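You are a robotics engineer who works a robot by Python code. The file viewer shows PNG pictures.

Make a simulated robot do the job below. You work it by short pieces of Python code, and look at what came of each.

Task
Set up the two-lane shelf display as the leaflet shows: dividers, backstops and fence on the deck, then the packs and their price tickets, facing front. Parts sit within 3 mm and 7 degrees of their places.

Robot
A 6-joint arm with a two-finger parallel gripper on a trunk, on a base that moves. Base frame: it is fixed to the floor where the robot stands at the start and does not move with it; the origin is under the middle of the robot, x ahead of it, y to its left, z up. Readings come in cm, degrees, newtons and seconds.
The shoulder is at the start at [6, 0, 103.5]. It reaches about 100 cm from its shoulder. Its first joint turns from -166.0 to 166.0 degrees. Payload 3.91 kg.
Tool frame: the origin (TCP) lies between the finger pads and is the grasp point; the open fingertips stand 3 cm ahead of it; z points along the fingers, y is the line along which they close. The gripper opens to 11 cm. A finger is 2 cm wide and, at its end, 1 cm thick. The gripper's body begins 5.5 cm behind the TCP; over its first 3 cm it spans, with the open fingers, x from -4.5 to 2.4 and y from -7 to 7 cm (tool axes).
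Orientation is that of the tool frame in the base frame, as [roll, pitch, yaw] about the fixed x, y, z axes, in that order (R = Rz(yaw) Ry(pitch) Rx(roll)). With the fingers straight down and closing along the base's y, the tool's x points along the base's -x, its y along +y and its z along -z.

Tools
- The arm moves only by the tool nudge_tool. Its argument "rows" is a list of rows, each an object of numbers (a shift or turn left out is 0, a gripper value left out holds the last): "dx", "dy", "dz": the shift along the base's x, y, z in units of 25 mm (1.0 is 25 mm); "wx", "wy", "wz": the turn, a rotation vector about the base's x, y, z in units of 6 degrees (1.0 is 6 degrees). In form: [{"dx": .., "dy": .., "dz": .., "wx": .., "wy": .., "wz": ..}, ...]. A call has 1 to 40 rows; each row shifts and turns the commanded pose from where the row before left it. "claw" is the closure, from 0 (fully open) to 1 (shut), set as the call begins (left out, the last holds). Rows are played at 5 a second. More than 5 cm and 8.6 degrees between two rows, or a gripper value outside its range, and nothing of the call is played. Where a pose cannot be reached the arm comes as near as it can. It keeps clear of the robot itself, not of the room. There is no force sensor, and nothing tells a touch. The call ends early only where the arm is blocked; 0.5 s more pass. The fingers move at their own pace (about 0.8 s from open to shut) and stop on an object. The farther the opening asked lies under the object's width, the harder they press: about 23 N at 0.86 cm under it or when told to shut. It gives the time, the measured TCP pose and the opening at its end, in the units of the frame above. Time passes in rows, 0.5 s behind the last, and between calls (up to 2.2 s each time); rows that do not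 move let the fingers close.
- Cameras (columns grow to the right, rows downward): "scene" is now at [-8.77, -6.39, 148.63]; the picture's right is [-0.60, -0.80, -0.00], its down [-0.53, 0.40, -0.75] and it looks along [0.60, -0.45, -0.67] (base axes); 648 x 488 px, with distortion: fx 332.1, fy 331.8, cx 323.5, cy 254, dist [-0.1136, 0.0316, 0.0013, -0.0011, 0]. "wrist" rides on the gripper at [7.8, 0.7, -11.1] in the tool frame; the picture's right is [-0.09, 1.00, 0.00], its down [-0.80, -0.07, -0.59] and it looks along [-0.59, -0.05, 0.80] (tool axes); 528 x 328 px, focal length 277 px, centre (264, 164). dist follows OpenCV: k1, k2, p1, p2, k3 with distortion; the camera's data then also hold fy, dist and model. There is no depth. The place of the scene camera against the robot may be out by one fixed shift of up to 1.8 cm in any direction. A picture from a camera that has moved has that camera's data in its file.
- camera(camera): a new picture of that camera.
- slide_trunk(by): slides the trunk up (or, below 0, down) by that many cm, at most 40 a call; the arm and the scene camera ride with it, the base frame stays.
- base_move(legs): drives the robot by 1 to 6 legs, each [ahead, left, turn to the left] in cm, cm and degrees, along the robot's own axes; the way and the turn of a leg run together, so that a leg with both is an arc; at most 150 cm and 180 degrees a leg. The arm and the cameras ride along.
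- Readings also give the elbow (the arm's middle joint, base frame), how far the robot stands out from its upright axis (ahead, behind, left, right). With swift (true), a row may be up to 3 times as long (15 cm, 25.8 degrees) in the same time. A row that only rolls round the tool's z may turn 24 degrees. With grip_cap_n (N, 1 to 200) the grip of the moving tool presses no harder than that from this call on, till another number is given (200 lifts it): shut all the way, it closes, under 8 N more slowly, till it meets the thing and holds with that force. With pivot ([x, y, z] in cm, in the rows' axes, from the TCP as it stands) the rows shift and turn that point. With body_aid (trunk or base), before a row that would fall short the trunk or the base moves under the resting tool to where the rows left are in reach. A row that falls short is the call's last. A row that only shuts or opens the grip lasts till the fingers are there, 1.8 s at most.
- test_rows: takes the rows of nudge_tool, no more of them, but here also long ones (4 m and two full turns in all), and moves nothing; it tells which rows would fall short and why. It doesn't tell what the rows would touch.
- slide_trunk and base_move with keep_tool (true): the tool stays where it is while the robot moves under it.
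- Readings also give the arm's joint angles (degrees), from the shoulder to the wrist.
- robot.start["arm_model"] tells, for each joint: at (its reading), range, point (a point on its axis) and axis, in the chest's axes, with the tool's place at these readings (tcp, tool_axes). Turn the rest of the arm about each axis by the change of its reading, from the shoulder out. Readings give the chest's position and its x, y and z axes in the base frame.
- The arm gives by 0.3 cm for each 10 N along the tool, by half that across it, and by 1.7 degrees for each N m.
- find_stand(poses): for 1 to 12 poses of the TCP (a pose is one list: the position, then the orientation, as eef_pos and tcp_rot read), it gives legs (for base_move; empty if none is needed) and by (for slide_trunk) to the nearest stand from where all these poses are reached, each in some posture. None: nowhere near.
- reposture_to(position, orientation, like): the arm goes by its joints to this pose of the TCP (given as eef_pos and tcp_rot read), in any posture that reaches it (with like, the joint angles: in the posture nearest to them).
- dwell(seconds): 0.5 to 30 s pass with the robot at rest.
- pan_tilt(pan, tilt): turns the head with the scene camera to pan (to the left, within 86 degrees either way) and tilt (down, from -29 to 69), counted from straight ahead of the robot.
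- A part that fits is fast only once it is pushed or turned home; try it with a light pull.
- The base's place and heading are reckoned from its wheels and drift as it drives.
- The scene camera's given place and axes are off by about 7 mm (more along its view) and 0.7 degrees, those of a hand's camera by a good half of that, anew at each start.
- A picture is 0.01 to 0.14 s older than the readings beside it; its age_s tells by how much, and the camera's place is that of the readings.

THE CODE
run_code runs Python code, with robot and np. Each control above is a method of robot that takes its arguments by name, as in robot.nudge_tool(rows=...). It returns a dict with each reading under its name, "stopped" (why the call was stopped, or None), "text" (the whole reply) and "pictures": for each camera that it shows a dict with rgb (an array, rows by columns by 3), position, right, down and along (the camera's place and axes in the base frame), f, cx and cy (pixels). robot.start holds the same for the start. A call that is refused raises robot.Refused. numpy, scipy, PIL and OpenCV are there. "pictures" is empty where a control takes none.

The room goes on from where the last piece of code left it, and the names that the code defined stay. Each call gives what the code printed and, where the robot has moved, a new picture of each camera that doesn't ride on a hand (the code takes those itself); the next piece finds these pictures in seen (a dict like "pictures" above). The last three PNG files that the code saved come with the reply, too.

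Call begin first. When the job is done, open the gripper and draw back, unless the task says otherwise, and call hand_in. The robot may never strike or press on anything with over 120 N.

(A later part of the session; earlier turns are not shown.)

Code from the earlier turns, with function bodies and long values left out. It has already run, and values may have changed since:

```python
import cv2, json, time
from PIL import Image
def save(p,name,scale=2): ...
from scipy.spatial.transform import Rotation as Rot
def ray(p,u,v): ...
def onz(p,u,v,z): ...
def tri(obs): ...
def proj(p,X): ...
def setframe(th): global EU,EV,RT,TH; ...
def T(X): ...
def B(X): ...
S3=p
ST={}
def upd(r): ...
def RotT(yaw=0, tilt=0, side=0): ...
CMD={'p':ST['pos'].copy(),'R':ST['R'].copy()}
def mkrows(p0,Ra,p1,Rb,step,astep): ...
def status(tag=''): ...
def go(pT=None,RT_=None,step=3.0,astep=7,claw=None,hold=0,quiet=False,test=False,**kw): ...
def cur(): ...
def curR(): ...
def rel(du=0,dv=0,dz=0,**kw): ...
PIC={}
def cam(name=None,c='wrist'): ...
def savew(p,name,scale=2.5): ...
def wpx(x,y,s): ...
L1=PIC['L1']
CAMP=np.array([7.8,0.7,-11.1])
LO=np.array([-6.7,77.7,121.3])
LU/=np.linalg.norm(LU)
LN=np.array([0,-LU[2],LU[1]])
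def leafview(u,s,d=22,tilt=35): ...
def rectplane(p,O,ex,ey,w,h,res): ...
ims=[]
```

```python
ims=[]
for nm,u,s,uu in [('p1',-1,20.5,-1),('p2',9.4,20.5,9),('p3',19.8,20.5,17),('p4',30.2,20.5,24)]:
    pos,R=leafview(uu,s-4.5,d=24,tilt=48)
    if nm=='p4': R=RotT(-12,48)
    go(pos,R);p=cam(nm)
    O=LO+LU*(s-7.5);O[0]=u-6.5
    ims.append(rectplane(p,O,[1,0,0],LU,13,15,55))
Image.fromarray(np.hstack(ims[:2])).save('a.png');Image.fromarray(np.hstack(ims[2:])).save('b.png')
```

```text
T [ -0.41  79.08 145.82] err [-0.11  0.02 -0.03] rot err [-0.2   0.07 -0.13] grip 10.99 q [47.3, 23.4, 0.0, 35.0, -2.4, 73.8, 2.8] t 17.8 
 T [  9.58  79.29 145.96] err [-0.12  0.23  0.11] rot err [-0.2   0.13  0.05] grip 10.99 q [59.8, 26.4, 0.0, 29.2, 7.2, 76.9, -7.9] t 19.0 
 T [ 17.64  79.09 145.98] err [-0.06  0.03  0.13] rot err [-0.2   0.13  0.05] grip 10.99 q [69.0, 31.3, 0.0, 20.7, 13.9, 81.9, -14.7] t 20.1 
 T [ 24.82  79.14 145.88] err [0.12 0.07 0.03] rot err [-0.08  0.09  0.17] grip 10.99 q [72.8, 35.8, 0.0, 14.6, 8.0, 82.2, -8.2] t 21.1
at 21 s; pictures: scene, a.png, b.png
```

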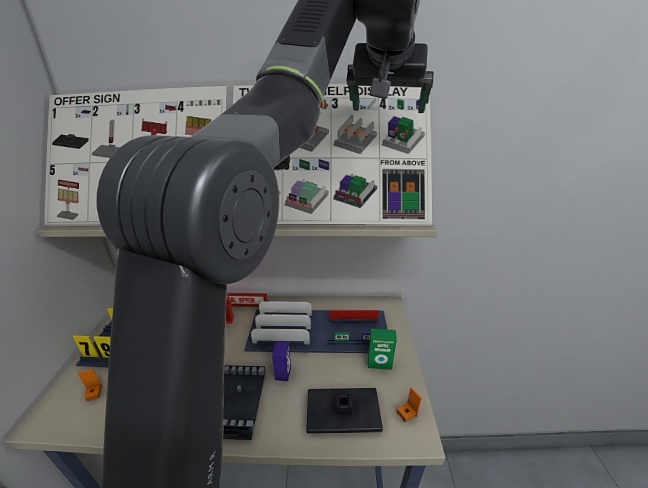

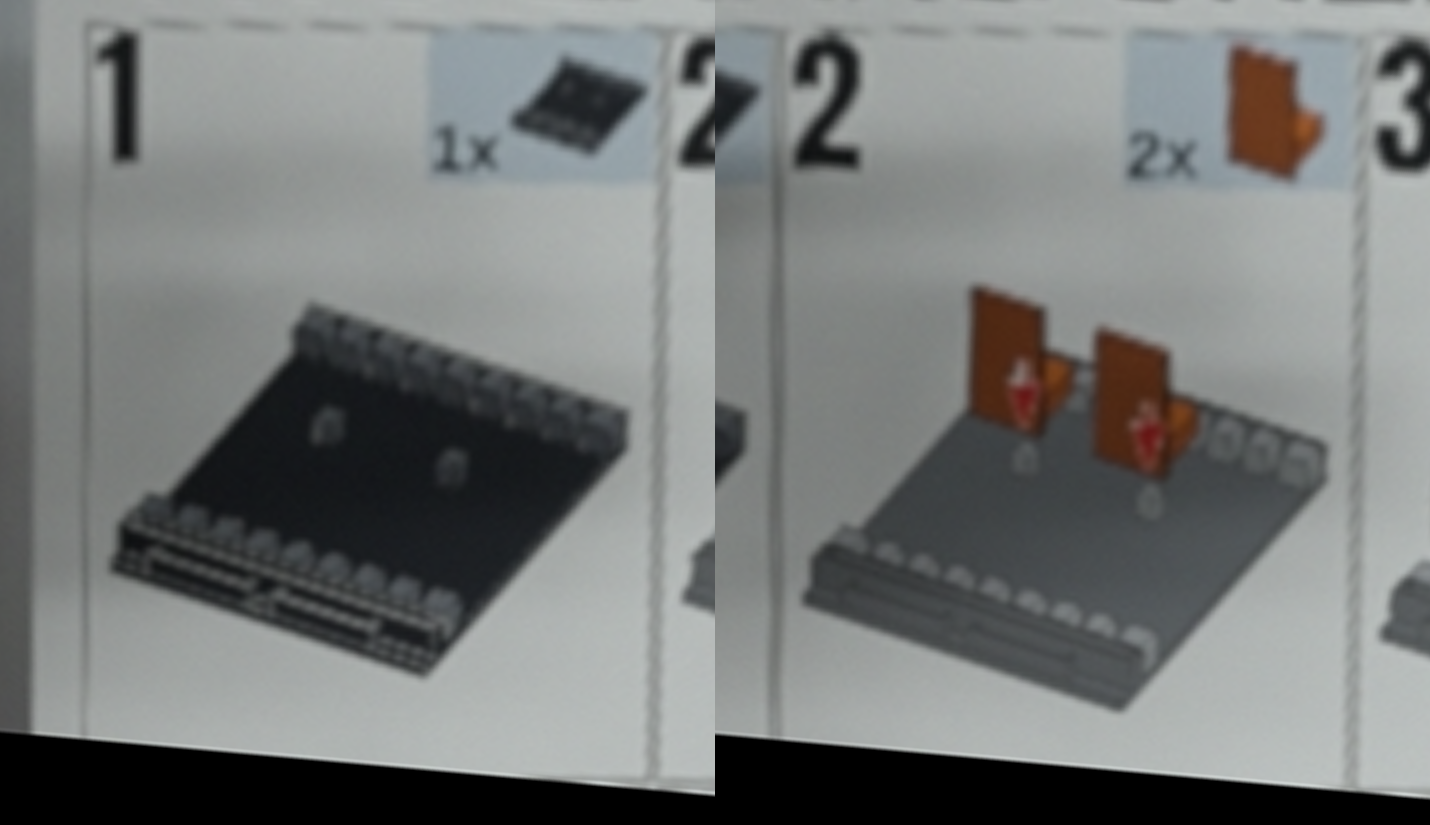

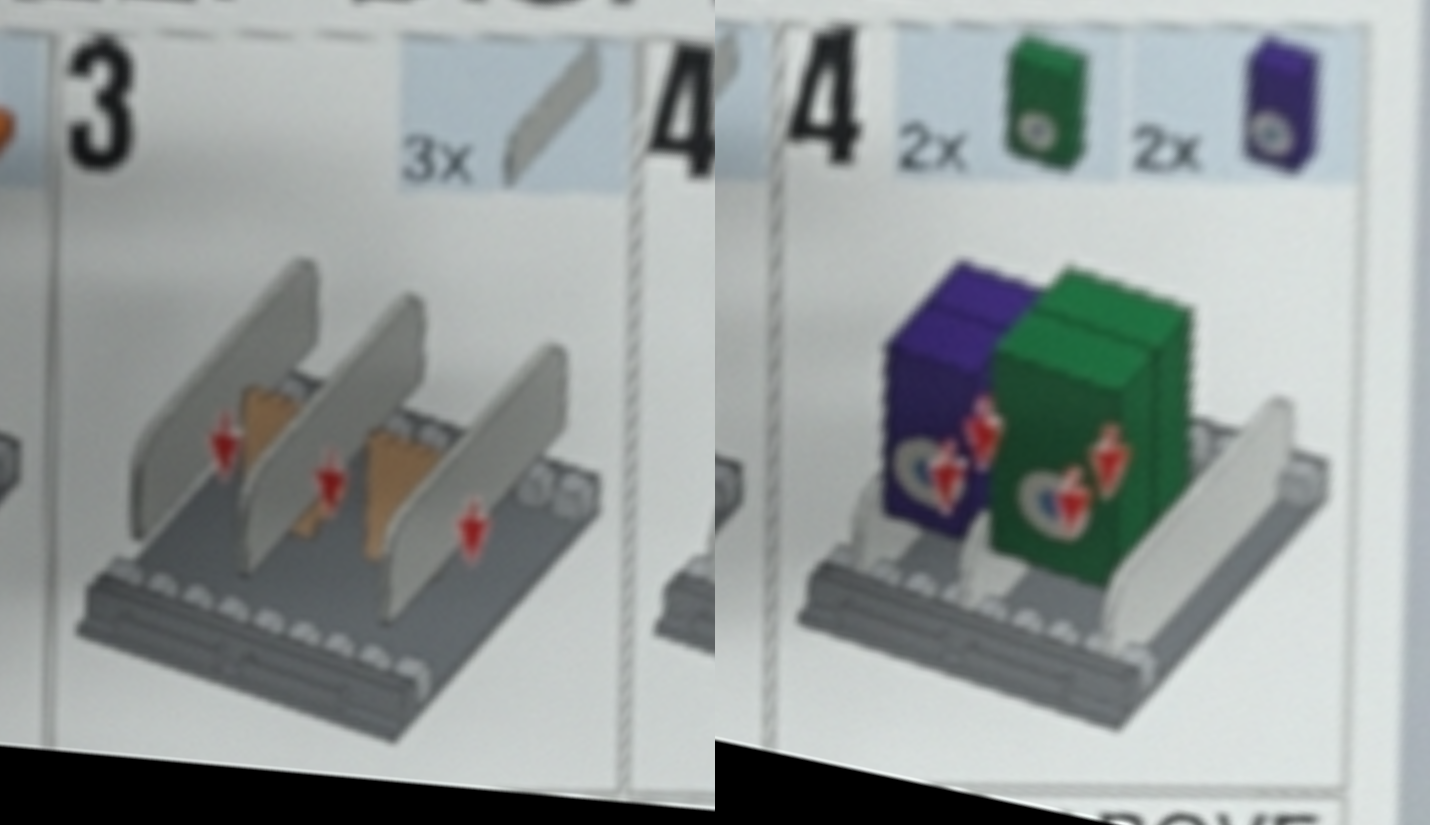

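```python
go([10,58,140],RotT(0,40))
go([-8,54,112],RotT(0,0))
p=cam('d1');savew(p,'a.png',3)
go([14,58,110],RotT(0,10))
p=cam('d2');savew(p,'b.png',3)
```

```text
T [  9.91  58.12 140.09] err [-0.09  0.12  0.09] rot err [ 0.1  -0.23  0.11] grip 10.99 q [66.4, -0.4, 0.0, 65.8, 10.4, 75.9, -15.2] t 24.0 
 T [ -8.    54.2  112.04] err [-0.    0.2   0.04] rot err [ 0.2 -0.3  0.1] grip 10.99 q [34.5, 9.6, 0.0, 95.4, -0.3, 74.9, 15.9] t 26.9 
 T [ 14.01  58.23 110.21] err [0.01 0.23 0.21] rot err [ 0.    0.2  -0.17] grip 10.99 q [68.1, 17.0, 0.0, 90.0, 3.6, 63.6, -19.0] t 28.9
at 29 s; pictures: scene, a.png, b.png
```

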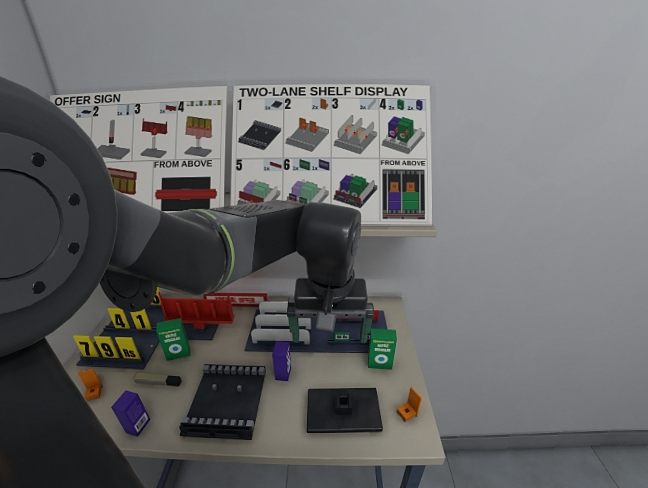

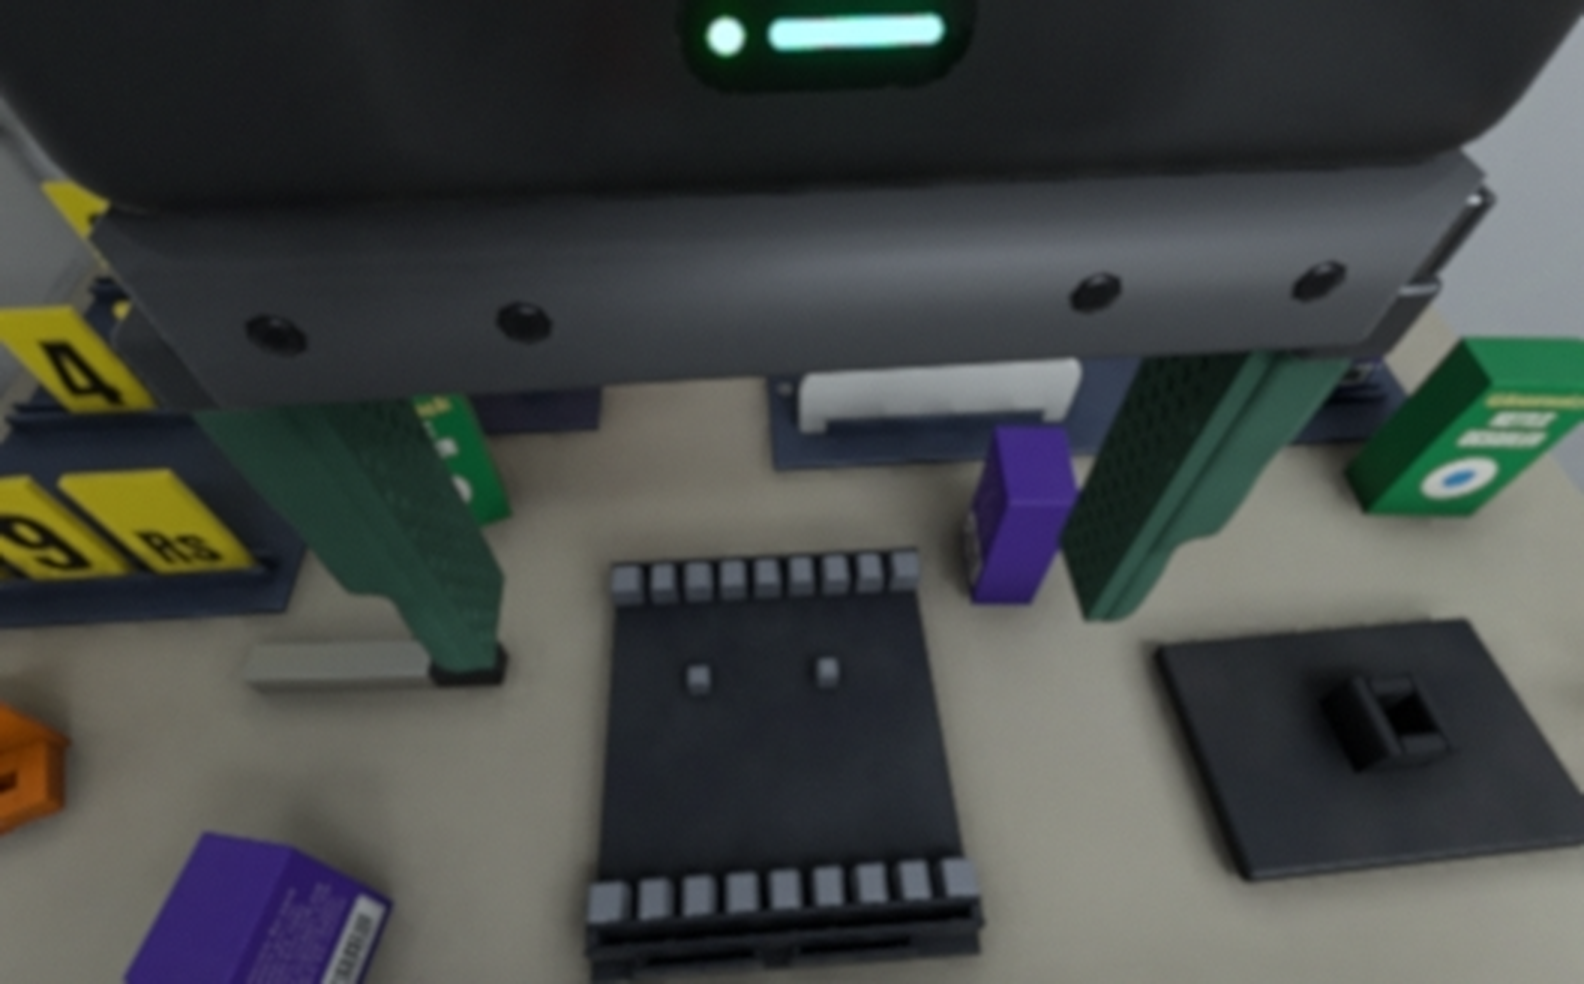

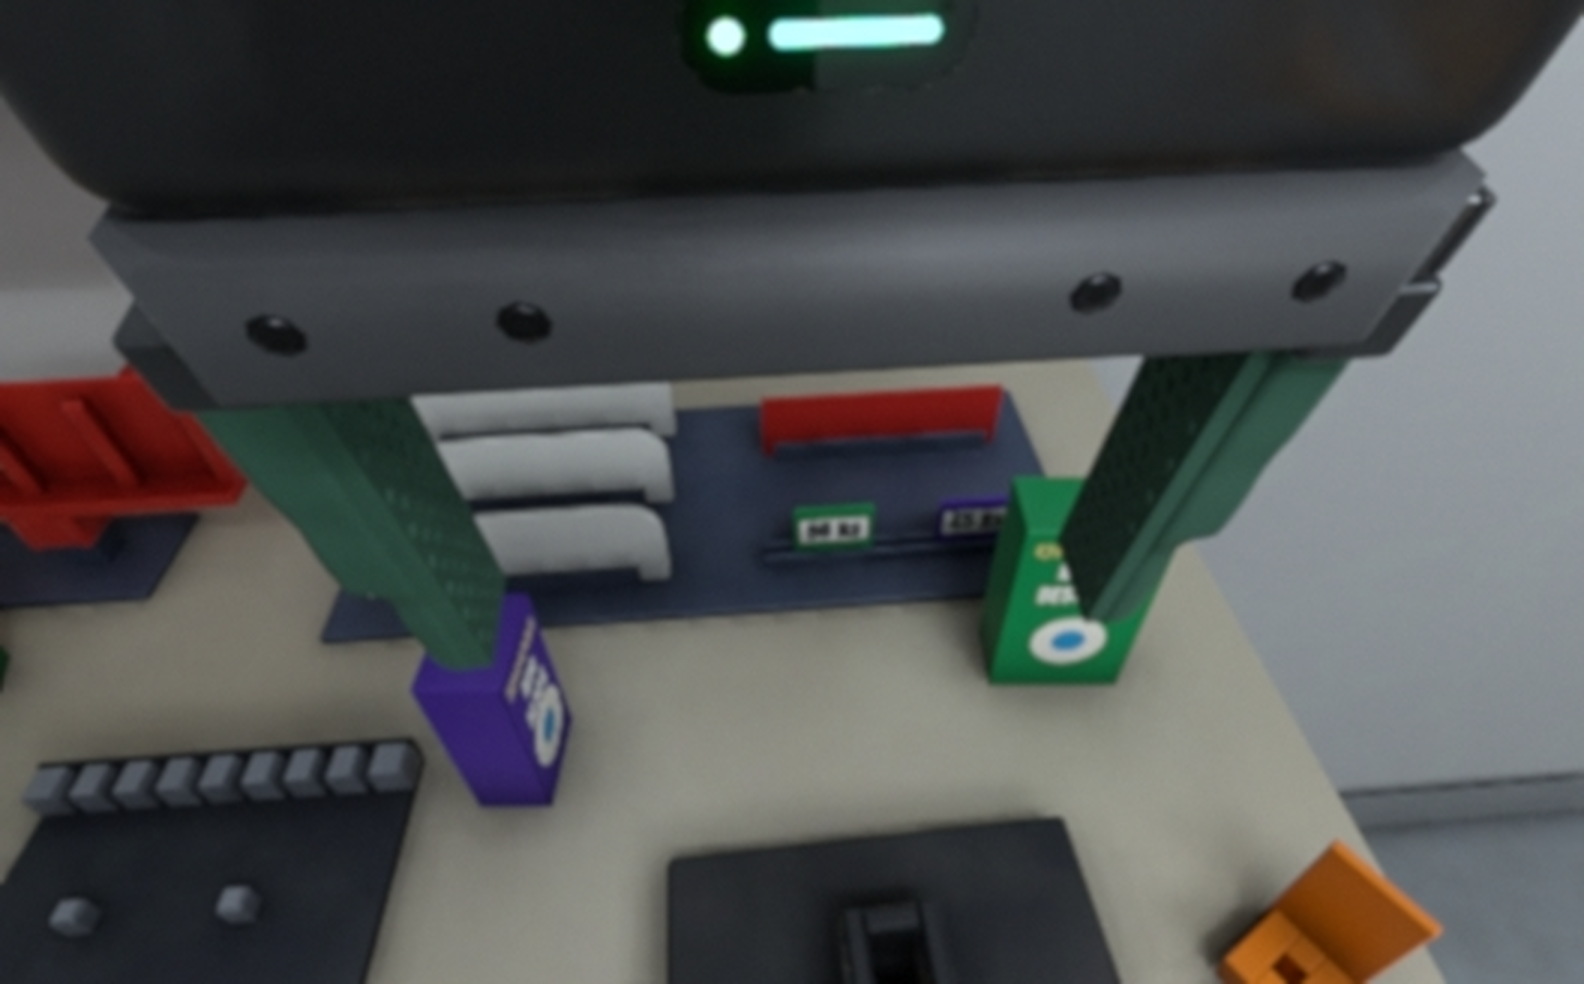

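```python
def lookpose(X,yaw,tilt,d,off=21,side=0):
    R=RotT(yaw,tilt,side); a=np.radians(off)
    dirn=R@np.array([-np.sin(a),0,np.cos(a)])
    return np.array(X,float)-d*dirn-R@CAMP*[1,1,1],R
DC=np.array([-7.5,59.5,89.5])
V=[(0,-10,30),(45,0,32),(90,-10,30),(80,15,32),(-45,0,32),(-90,-10,30),(-80,15,32),(0,15,33)]
for y,t,d in V: print(y,t,lookpose(DC,y,t,d)[0])
ims=[]
for i,(y,t,d) in enumerate(V):
    pos,R=lookpose(DC,y,t,d)
    if i==4: go([-8,52,108],RotT(0,0),quiet=True)
    go(pos,R,hold=2);p=cam('c%d'%i);ims.append(p['rgb'][::-1,::-1])
Image.fromarray(np.vstack([np.hstack(ims[0:3]),np.hstack(ims[3:6]),np.hstack(ims[6:8]+[ims[0]*0])])).save('a.png')
```

```text
0 -10 [ -6.8   59.53 106.66]
45 0 [ -4.41  57.4  108.27]
90 -10 [ -7.53  60.2  106.66]
80 15 [  0.9   58.73 106.69]
-45 0 [ -9.6   56.41 108.27]
-90 -10 [ -7.47  58.8  106.66]
-80 15 [-15.65  57.35 106.69]
0 15 [ -6.8   50.51 107.49]
 T [ -6.83  59.74 106.75] err [-0.03  0.21  0.09] rot err [ 0.2   0.1  -0.22] grip 10.99 q [39.4, 24.2, 0.0, 86.7, 2.2, 78.7, 10.6] t 31.6 
 T [ -4.51  57.55 108.38] err [-0.1   0.15  0.11] rot err [ 0.07 -0.07  0.  ] grip 10.99 q [41.0, 16.0, 0.0, 94.6, -0.1, 69.4, -35.6] t 33.7 
 T [ -7.62  60.44 106.7 ] err [-0.09  0.24  0.04] rot err [-0.1  -0.    0.18] grip 10.99 q [33.0, 21.7, 0.0, 92.6, -10.1, 69.2, -68.8] t 35.5 
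 T [  0.9   58.83 106.89] err [0.  0.1 0.2] rot err [-0.08  0.12 -0.17] grip 10.99 q [56.6, 19.5, 0.0, 91.1, 16.1, 69.1, -91.9] t 36.9 
 T [ -9.75  56.56 108.35] err [-0.15  0.15  0.08] rot err [-0.07 -0.07  0.2 ] grip 10.99 q [33.3, 15.4, 0.0, 95.1, 0.0, 69.5, 61.9] t 41.8 
 T [ -7.42  59.04 106.7 ] err [0.05 0.24 0.04] rot err [-0.2   0.    0.03] grip 10.99 q [42.3, 19.2, 0.0, 91.9, 10.7, 68.1, 94.1] t 43.6 
 T [-15.71  57.48 106.74] err [-0.05  0.13  0.05] rot err [ 0.   0.  -0.2] grip 10.99 q [18.8, 20.9, 0.0, 95.2, -14.9, 70.2, 117.6] t 45.0 
 T [ -6.85  50.72 107.68] err [-0.05  0.21  0.19] rot err [ 0.1 -0.   0. ] grip 10.99 q [32.2, 1.5, 0.0, 113.5, -6.0, 50.7, 21.5] t 48.6
at 49 s; pictures: scene, a.png
```

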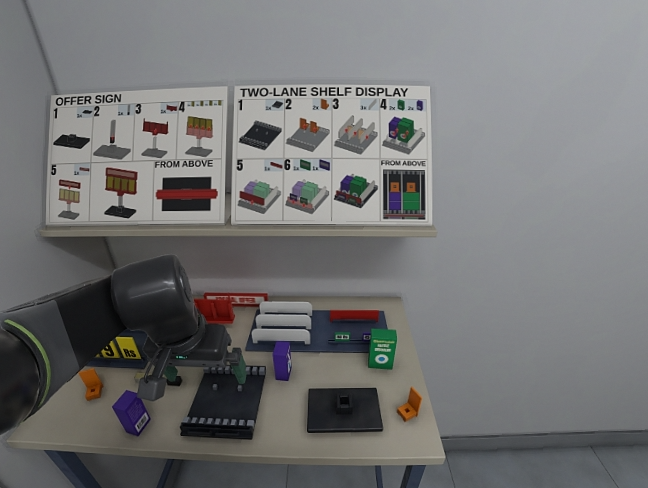

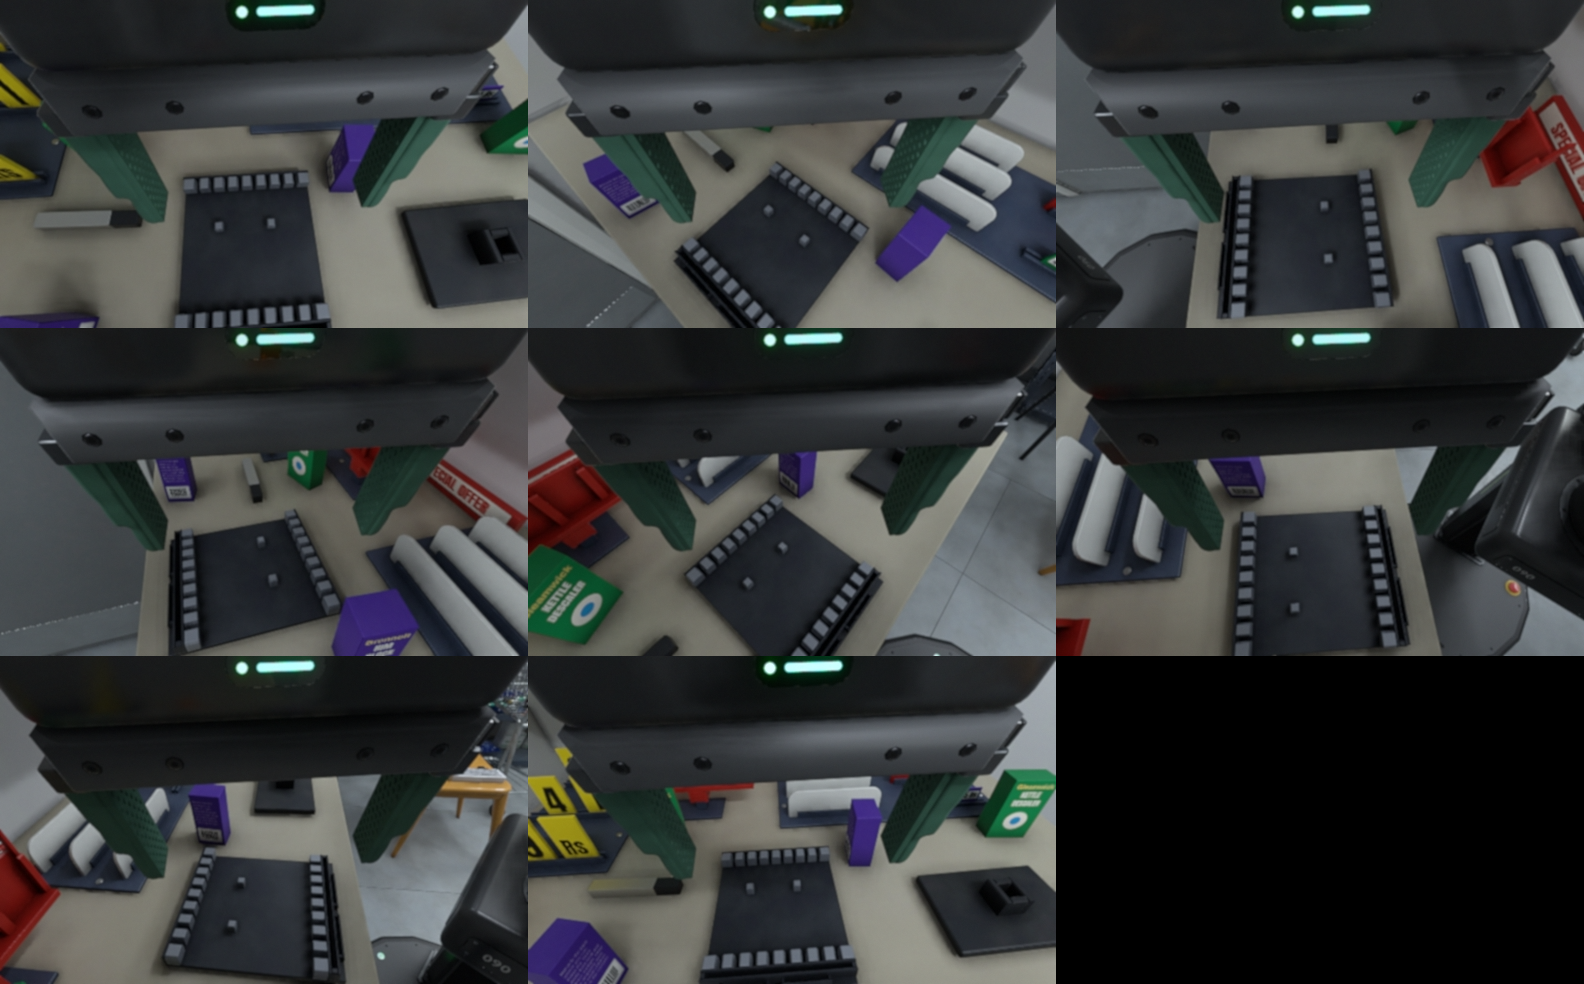

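```python
from PIL import ImageDraw
names=['d1','d2']+['c%d'%i for i in range(8)]
OFF=np.mean([PIC[n]['tcp']-PIC[n]['cp'] for n in names],0);print(T(OFF),np.std([T(PIC[n]['tcp']-PIC[n]['cp']) for n in names],0))
print(np.mean([Rot.from_matrix(PIC[n]['R']@PIC[n]['cR'].T).as_rotvec(degrees=True) for n in PIC],0))
CMD['p']+=OFF
for n in PIC: PIC[n]['cp']=PIC[n]['cp']+OFF
# nominal camera in the tool frame
tc=[];Rc=[]
for n in PIC:
    p=PIC[n];tc.append(p['R'].T@(p['position']-p['tcp']));Rc.append(p['R'].T@np.c_[p['right'],p['down'],p['along']])
TC0=np.mean(tc,0);RC0=Rot.from_matrix(np.array(Rc)).mean().as_matrix();print(TC0,np.std(tc,0));print(RC0.round(4).tolist())
TC=TC0.copy();RC=RC0.copy();FW=277.4
def fix(p,w=0.3):
    q=dict(p);R=Rot.from_rotvec(w*Rot.from_matrix(p['R']@p['cR'].T).as_rotvec()).as_matrix()@p['cR'];t=p['cp']+w*(p['tcp']-p['cp'])
    M=R@RC;q.update(position=t+R@TC,right=M[:,0],down=M[:,1],along=M[:,2],f=FW,cx=CXW,cy=CYW);return q
CXW,CYW=263.5,163.5
def ortho(p,u0,u1,v0,v1,z,res=25,grid=1,gain=1.0,gamma=1.0):
    im=rectplane(p,[u0,v0,z],[1,0,0],[0,1,0],u1-u0,v1-v0,res)
    im=(255*np.clip(gain*im/255.,0,1)**gamma).astype(np.uint8)
    I=Image.fromarray(im);d=ImageDraw.Draw(I,'RGBA')
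    if grid:
        for u in np.arange(np.ceil(u0/grid)*grid,u1,grid):
            x=(u-u0)*res-.5;d.line([x,0,x,I.height],fill=(0,255,255,45));d.text((x+2,2),'%g'%round(u,2),fill=(255,255,0))
        for v in np.arange(np.ceil(v0/grid)*grid,v1,grid):
            y=(v1-v)*res-.5;d.line([0,y,I.width,y],fill=(0,255,255,45));d.text((2,y+1),'%g'%round(v,2),fill=(255,255,0))
    return np.array(I)
ims=[ortho(fix(PIC[n]),-17,2,49,69,89.7,res=21,grid=2,gain=1.5) for n in ['c%d'%i for i in range(8)]]
Image.fromarray(np.vstack([np.hstack(ims[:4]),np.hstack(ims[4:])])).save('a.png')
```

```text
[-0.04  0.19  0.1 ] [0.06 0.05 0.07]
[ 0.04 -0.01  0.02]
[  7.79   0.71 -11.13] [0.08 0.09 0.09]
[[-0.0883, -0.801, -0.5921], [0.9961, -0.0708, -0.0528], [0.0004, -0.5945, 0.8041]]
at 49 s; pictures: a.png
```

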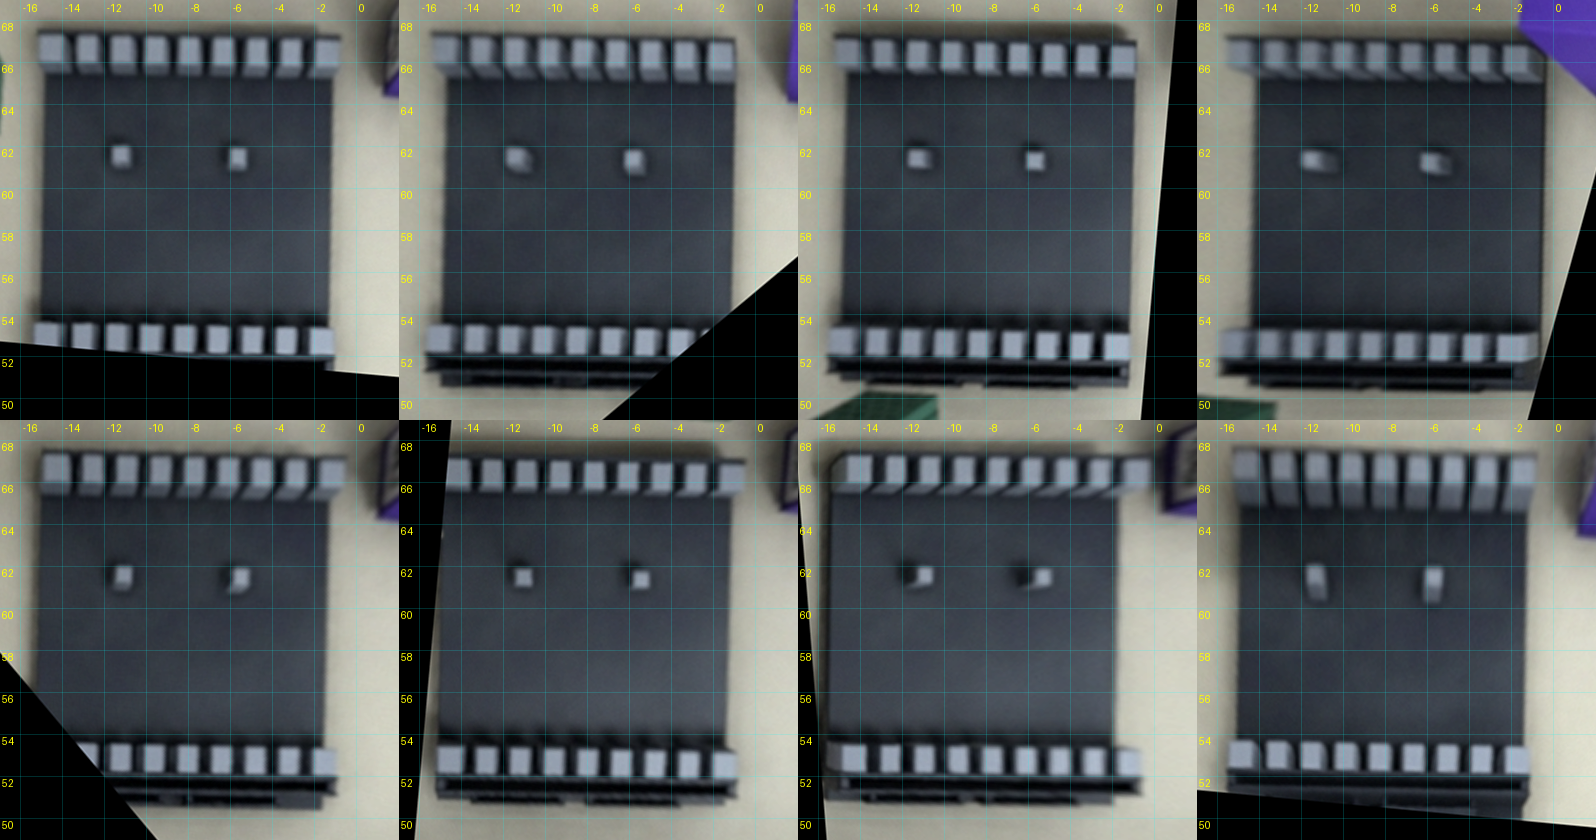

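```python
go([-8,54,102],RotT(0,0),quiet=True)
ims=[]
for nm,pos,R in [('e0',[-8.3,54,95.5],RotT(0,-10)),('e1',[-8.3,64,95.5],RotT(0,-10)),('e2',[-8.3,52,95],RotT(0,25)),('e3',[-9,54,96],RotT(90,-10))]:
    go(pos,R,hold=2,step=2.5);p=cam(nm);ims.append(cv2.resize((255*np.clip(p['rgb'][::-1,::-1][110:,100:430]/255*1.4,0,1)**0.8).astype(np.uint8),None,fx=2.4,fy=2.4,interpolation=cv2.INTER_CUBIC))
Image.fromarray(np.vstack([np.hstack(ims[:2]),np.hstack(ims[2:])])).save('a.png')
```

```text
T [-8.27 54.13 95.51] err [0.03 0.13 0.01] rot err [ 0.   -0.1   0.02] grip 10.99 q [35.5, 28.5, 0.0, 103.3, 2.9, 57.8, 13.1] t 50.9 
 T [-8.3  64.09 95.54] err [-0.    0.09  0.04] rot err [ 0.1  -0.1   0.02] grip 10.99 q [38.5, 38.1, 0.0, 86.3, 2.1, 65.3, 10.8] t 53.3 
 T [-8.42 52.66 95.16] err [-0.12  0.66  0.16] rot err [-2.   -0.09 -0.14] grip 10.99 q [32.7, 19.6, 0.0, 131.9, -47.4, 9.5, 63.4] t 55.4 
 T [-9.01 54.82 96.07] err [-0.01  0.82  0.07] rot err [-0.39 -1.5   0.13] grip 10.99 q [27.7, 26.4, 0.0, 109.2, -13.9, 50.0, -58.0] t 58.7
at 59 s; pictures: scene, a.png
```

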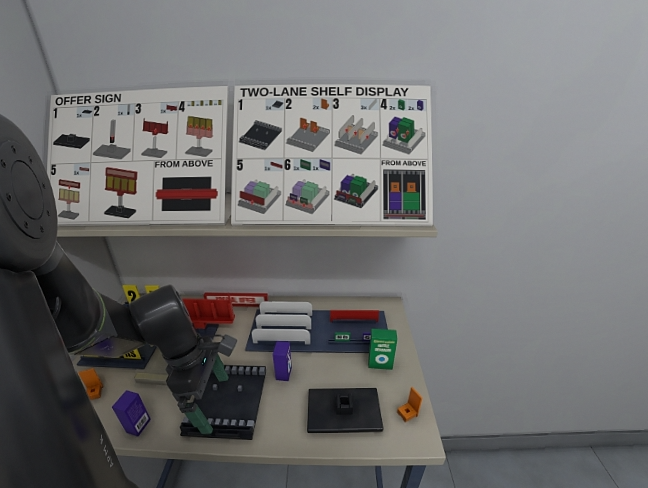

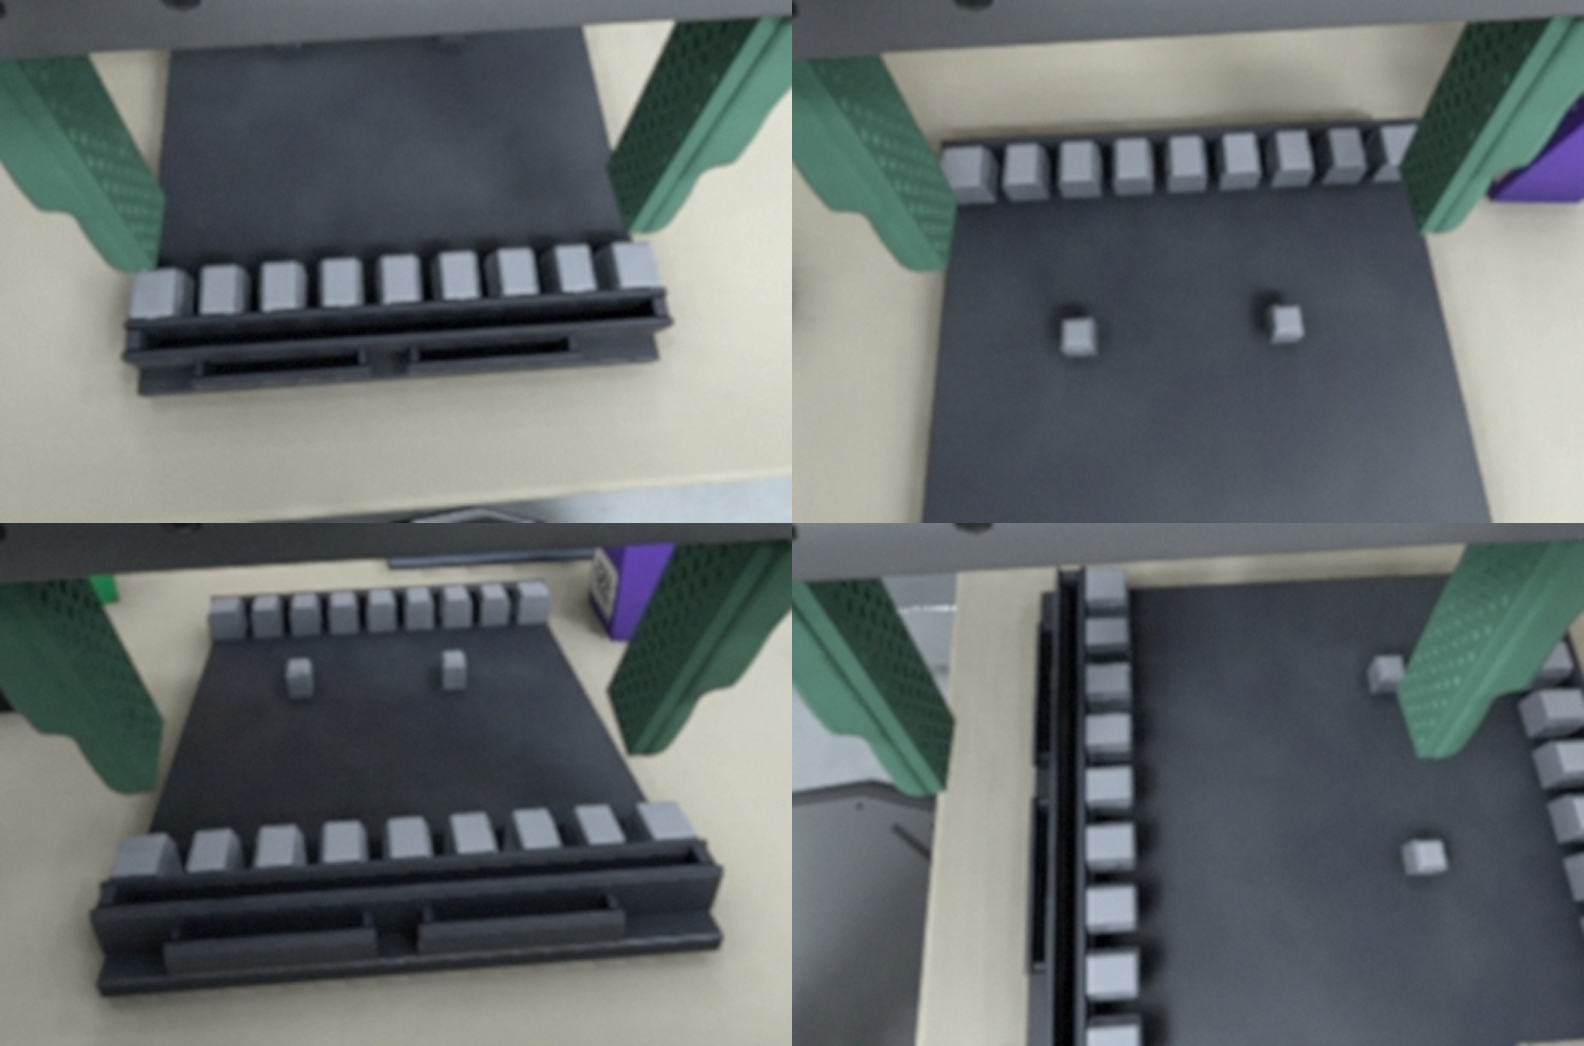

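```python
print(ST['r']['text'])
for n in ['e2','e3']:
    PIC[n]['cp']=PIC[n]['tcp'].copy();PIC[n]['cR']=PIC[n]['R'].copy();PIC[n]['loose']=True
KF={'n':0}
def sync(force=False):
    e=ST['pos']-CMD['p'];w=Rot.from_matrix(ST['R']@CMD['R'].T).as_rotvec()
    if force or np.linalg.norm(e)>0.35 or np.degrees(np.linalg.norm(w))>0.7:
        KF['n']=0; print('  resync',T(e),np.degrees(T(w)))
    KF['n']=min(KF['n']+1,12);g=1/KF['n']
    CMD['p']=CMD['p']+g*e;CMD['R']=Rot.from_rotvec(g*w).as_matrix()@CMD['R']
def mv(pT=None,R=None,**kw):
    r=go(pT,R,**kw);sync();return r
sync()
mv([-8,58,104],RotT(90,0));mv([-8,58,104],RotT(45,0));mv([-8,58,104],RotT(0,0));mv([-8,58,105],RotT(0,0));mv([-8,58,104],RotT(0,0))
for n in ['d1','c2','e0']:print(PIC[n]['age_s'])
```

```text
clock: 58.7
eef_pos: [41.82, -36.57, 96.07]
tcp_rot: [179.6, -11.5, -140.3]
grip_width: 10.99
joint angles: [27.7, 26.4, 0.0, 109.2, -13.9, 50.0, -58.0]
elbow: [27.7, -17.6, 143.98]
joints allow a turn about the tool's z of: [230.0, -110.0]
trunk travel left (down, up): [-45.0, 9.0]
robot x, y, heading: [9.14, -10.72, -0.1]
stands out: [43.8, 28.0, 28.0, 31.7]
chest position: [9.04, -10.94, 103.49]
chest axes: [[1.0, -0.002, -0.0005], [0.002, 1.0, 0.0007], [0.0005, -0.0007, 1.0]]
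head pan, tilt: [-50.0, 30.0]
  resync [-0.01  0.82  0.07] [-0.39 -1.5   0.13]
 T [ -8.    57.8  104.06] err [-0.   -0.2   0.06] rot err [ 0.3 -0.2  0.2] grip 10.99 q [36.0, 19.9, 0.0, 97.9, -0.2, 61.9, -75.6] t 59.9 
 T [ -7.93  58.04 103.87] err [ 0.07  0.04 -0.13] rot err [-0.   -0.14 -0.5 ] grip 10.99 q [36.2, 20.2, 0.0, 97.5, -0.2, 62.3, -30.3] t 61.7 
 T [ -8.01  58.08 104.12] err [-0.01  0.08  0.12] rot err [-0.3  0.1 -0.2] grip 10.99 q [36.2, 20.3, 0.0, 97.1, 0.0, 63.0, 14.3] t 63.4 
 T [ -8.02  57.92 105.14] err [-0.02 -0.08  0.14] rot err [ 0.1 -0.  -0.1] grip 10.99 q [36.1, 19.3, 0.0, 96.6, -0.1, 64.1, 14.5] t 63.9 
 T [ -8.06  58.   103.99] err [-0.06  0.   -0.01] rot err [ 0.1 -0.  -0.1] grip 10.99 q [36.1, 20.1, 0.0, 97.4, 0.0, 62.4, 14.4] t 64.6 
0.098
0.078
0.087
at 65 s; pictures: scene
```

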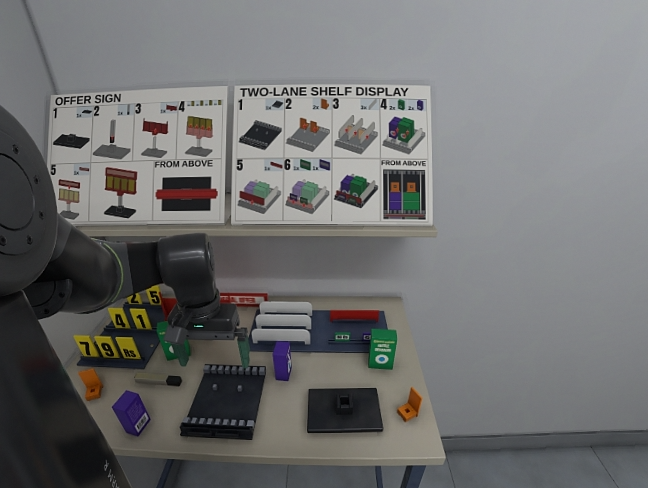

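```python
from scipy.optimize import least_squares
from scipy.ndimage import gaussian_filter
def prism(x0,x1,y0,y1,z0,z1,tag,cx0=0,cx1=0,cy0=0,cy1=0,ch=0):
    # box with optional top chamfers; returns faces (class, pts, normal)
    F=[];zm=z1-ch
    lo=np.array([[x0,y0],[x1,y0],[x1,y1],[x0,y1]]);hi=np.array([[x0+cx0,y0+cy0],[x1-cx1,y0+cy0],[x1-cx1,y1-cy1],[x0+cx0,y1-cy1]])
    cs=[cy0,cx1,cy1,cx0]
    for i,nm in enumerate('frbl'):
        j=(i+1)%4
        F.append((tag+nm,np.array([[*lo[i],z0],[*lo[j],z0],[*lo[j],zm],[*lo[i],zm]])))
        if ch>0:F.append((tag+nm+('c' if cs[i]>0 else ''),np.array([[*lo[i],zm],[*lo[j],zm],[*hi[j],z1],[*hi[i],z1]])))
    F.append((tag+'t',np.c_[hi,[z1]*4]))
    return F
G=dict(u=-8.1,v=59.6,yaw=-1.3,zt=89.7,zd=88.2,z0=87.6,W=7.2,pitch=1.6,slot=0.5,vi=6.15,vo=7.5,tc=0.12,tch=0.3,pu1=-3.2,pu2=2.4,pv=1.85,pw=0.42,pc=0.08,pz=89.6,rw=0.25,w1=0.22,fs=0.55,w2=0.22,zf=89.7,ps=0.35,w3=0.2,zp=88.9,pk=2.3)
def deckmodel(g):
    W=g['W'];vo=g['vo'];a=-vo-g['w1'];b=a-g['fs'];c=b-g['w2'];d=c-g['ps'];e=d-g['w3']
    base=prism(-W,W,e,vo+g['rw'],g['z0'],g['zd'],'D')
    bodies=[]
    for s in(-1,1):
        for k in range(9):
            x0=(k-4.5)*g['pitch']+g['slot']/2 if k>0 else -W;x1=(k-3.5)*g['pitch']-g['slot']/2 if k<8 else W
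            y0,y1=sorted([s*g['vi'],s*vo])
            bodies.append((s*1.0,(x0+x1)/2,prism(x0,x1,y0,y1,g['zd'],g['zt'],'T%d'%s,cx0=g['tc']*(k>0),cx1=g['tc']*(k<8),ch=g['tch'])))
            bodies[-1]=((y0,y1),(x0,x1),bodies[-1][2])
    for pu in(g['pu1'],g['pu2']):
        w=g['pw'];q=g['pc'];bodies.append(((g['pv']-w,g['pv']+w),(pu-w,pu+w),prism(pu-w,pu+w,g['pv']-w,g['pv']+w,g['zd'],g['pz'],'P',q,q,q,q,0.2)))
    def add(x0,x1,y0,y1,z,t):bodies.append(((y0,y1),(x0,x1),prism(x0,x1,y0,y1,g['zd'],z,t)))
    add(-W,W,vo,vo+g['rw'],g['zt'],'R');add(-W,W,a,-vo,g['zf'],'A');add(-W,W,c,b,g['zf'],'B')
    add(-W,-W+.3,b,a,g['zf'],'E');add(W-.3,W,b,a,g['zf'],'E')
    for pu in(g['pu1'],g['pu2']):
        k=g['pk'];add(pu-k,pu+k,e,d,g['zp'],'K');add(pu-k,pu-k+.2,d,c,g['zp'],'K');add(pu+k-.2,pu+k,d,c,g['zp'],'K')
    extra=[('slotfloor',np.array([[-W+.3,b,g['zd']],[W-.3,b,g['zd']],[W-.3,a,g['zd']],[-W+.3,a,g['zd']]])),('combfloor',np.array([[-W,-vo,g['zd']],[W,-vo,g['zd']],[W,-g['vi'],g['zd']],[-W,-g['vi'],g['zd']]]))]
    return base+extra,bodies
def dpose(g):
    return RT@Rot.from_euler('z',g['yaw'],degrees=True).as_matrix(),B([g['u'],g['v'],0])
def visfaces(p,g,model=None):
    base,bodies=model or deckmodel(g);Rm,t=dpose(g);c=Rm.T@(p['position']-t)
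    dist=lambda r,x:max(r[0]-x,x-r[1],0)
    F=list(base)
    for b_ in sorted(bodies,key=lambda b_:(-round(dist(b_[0],c[1]),3),-dist(b_[1],c[0]))):F+=b_[2]
    P=np.array([f[1] for f in F]);n=np.cross(P[:,2]-P[:,0],P[:,3]-P[:,1]);vis=np.einsum('ij,ij->i',n,c-P[:,0])>0
    uv=proj(p,P.reshape(-1,3)@Rm.T+t).reshape(-1,4,2)
    return [(F[i][0],uv[i]) for i in np.where(vis)[0]]
def overlay(p,faces,box,s=4,gain=1.4,rot=True):
    x0,y0,x1,y1=box
    im=cv2.resize((255*np.clip(p['rgb'][y0:y1,x0:x1]/255*gain,0,1)**0.8).astype(np.uint8),None,fx=s,fy=s,interpolation=cv2.INTER_CUBIC)
    for t,uv in faces:
        q=((uv-[x0,y0]+.5)*s-.5);cv2.polylines(im,[np.round(q*16).astype(np.int32)],True,(255,60,60),1,cv2.LINE_AA,4)
    return im[::-1,::-1] if rot else im
ims=[overlay(PIC[n],[f for f in visfaces(fix(PIC[n]),G) if f[0][-1]=='t'],(110,0,430,200),2.45) for n in['e0','e1','e2','e3']]
Image.fromarray(np.vstack([np.hstack(ims[:2]),np.hstack(ims[2:])])).save('a.png')
import os;print(os.cpu_count())
```

```text
2
at 65 s; pictures: a.png
```

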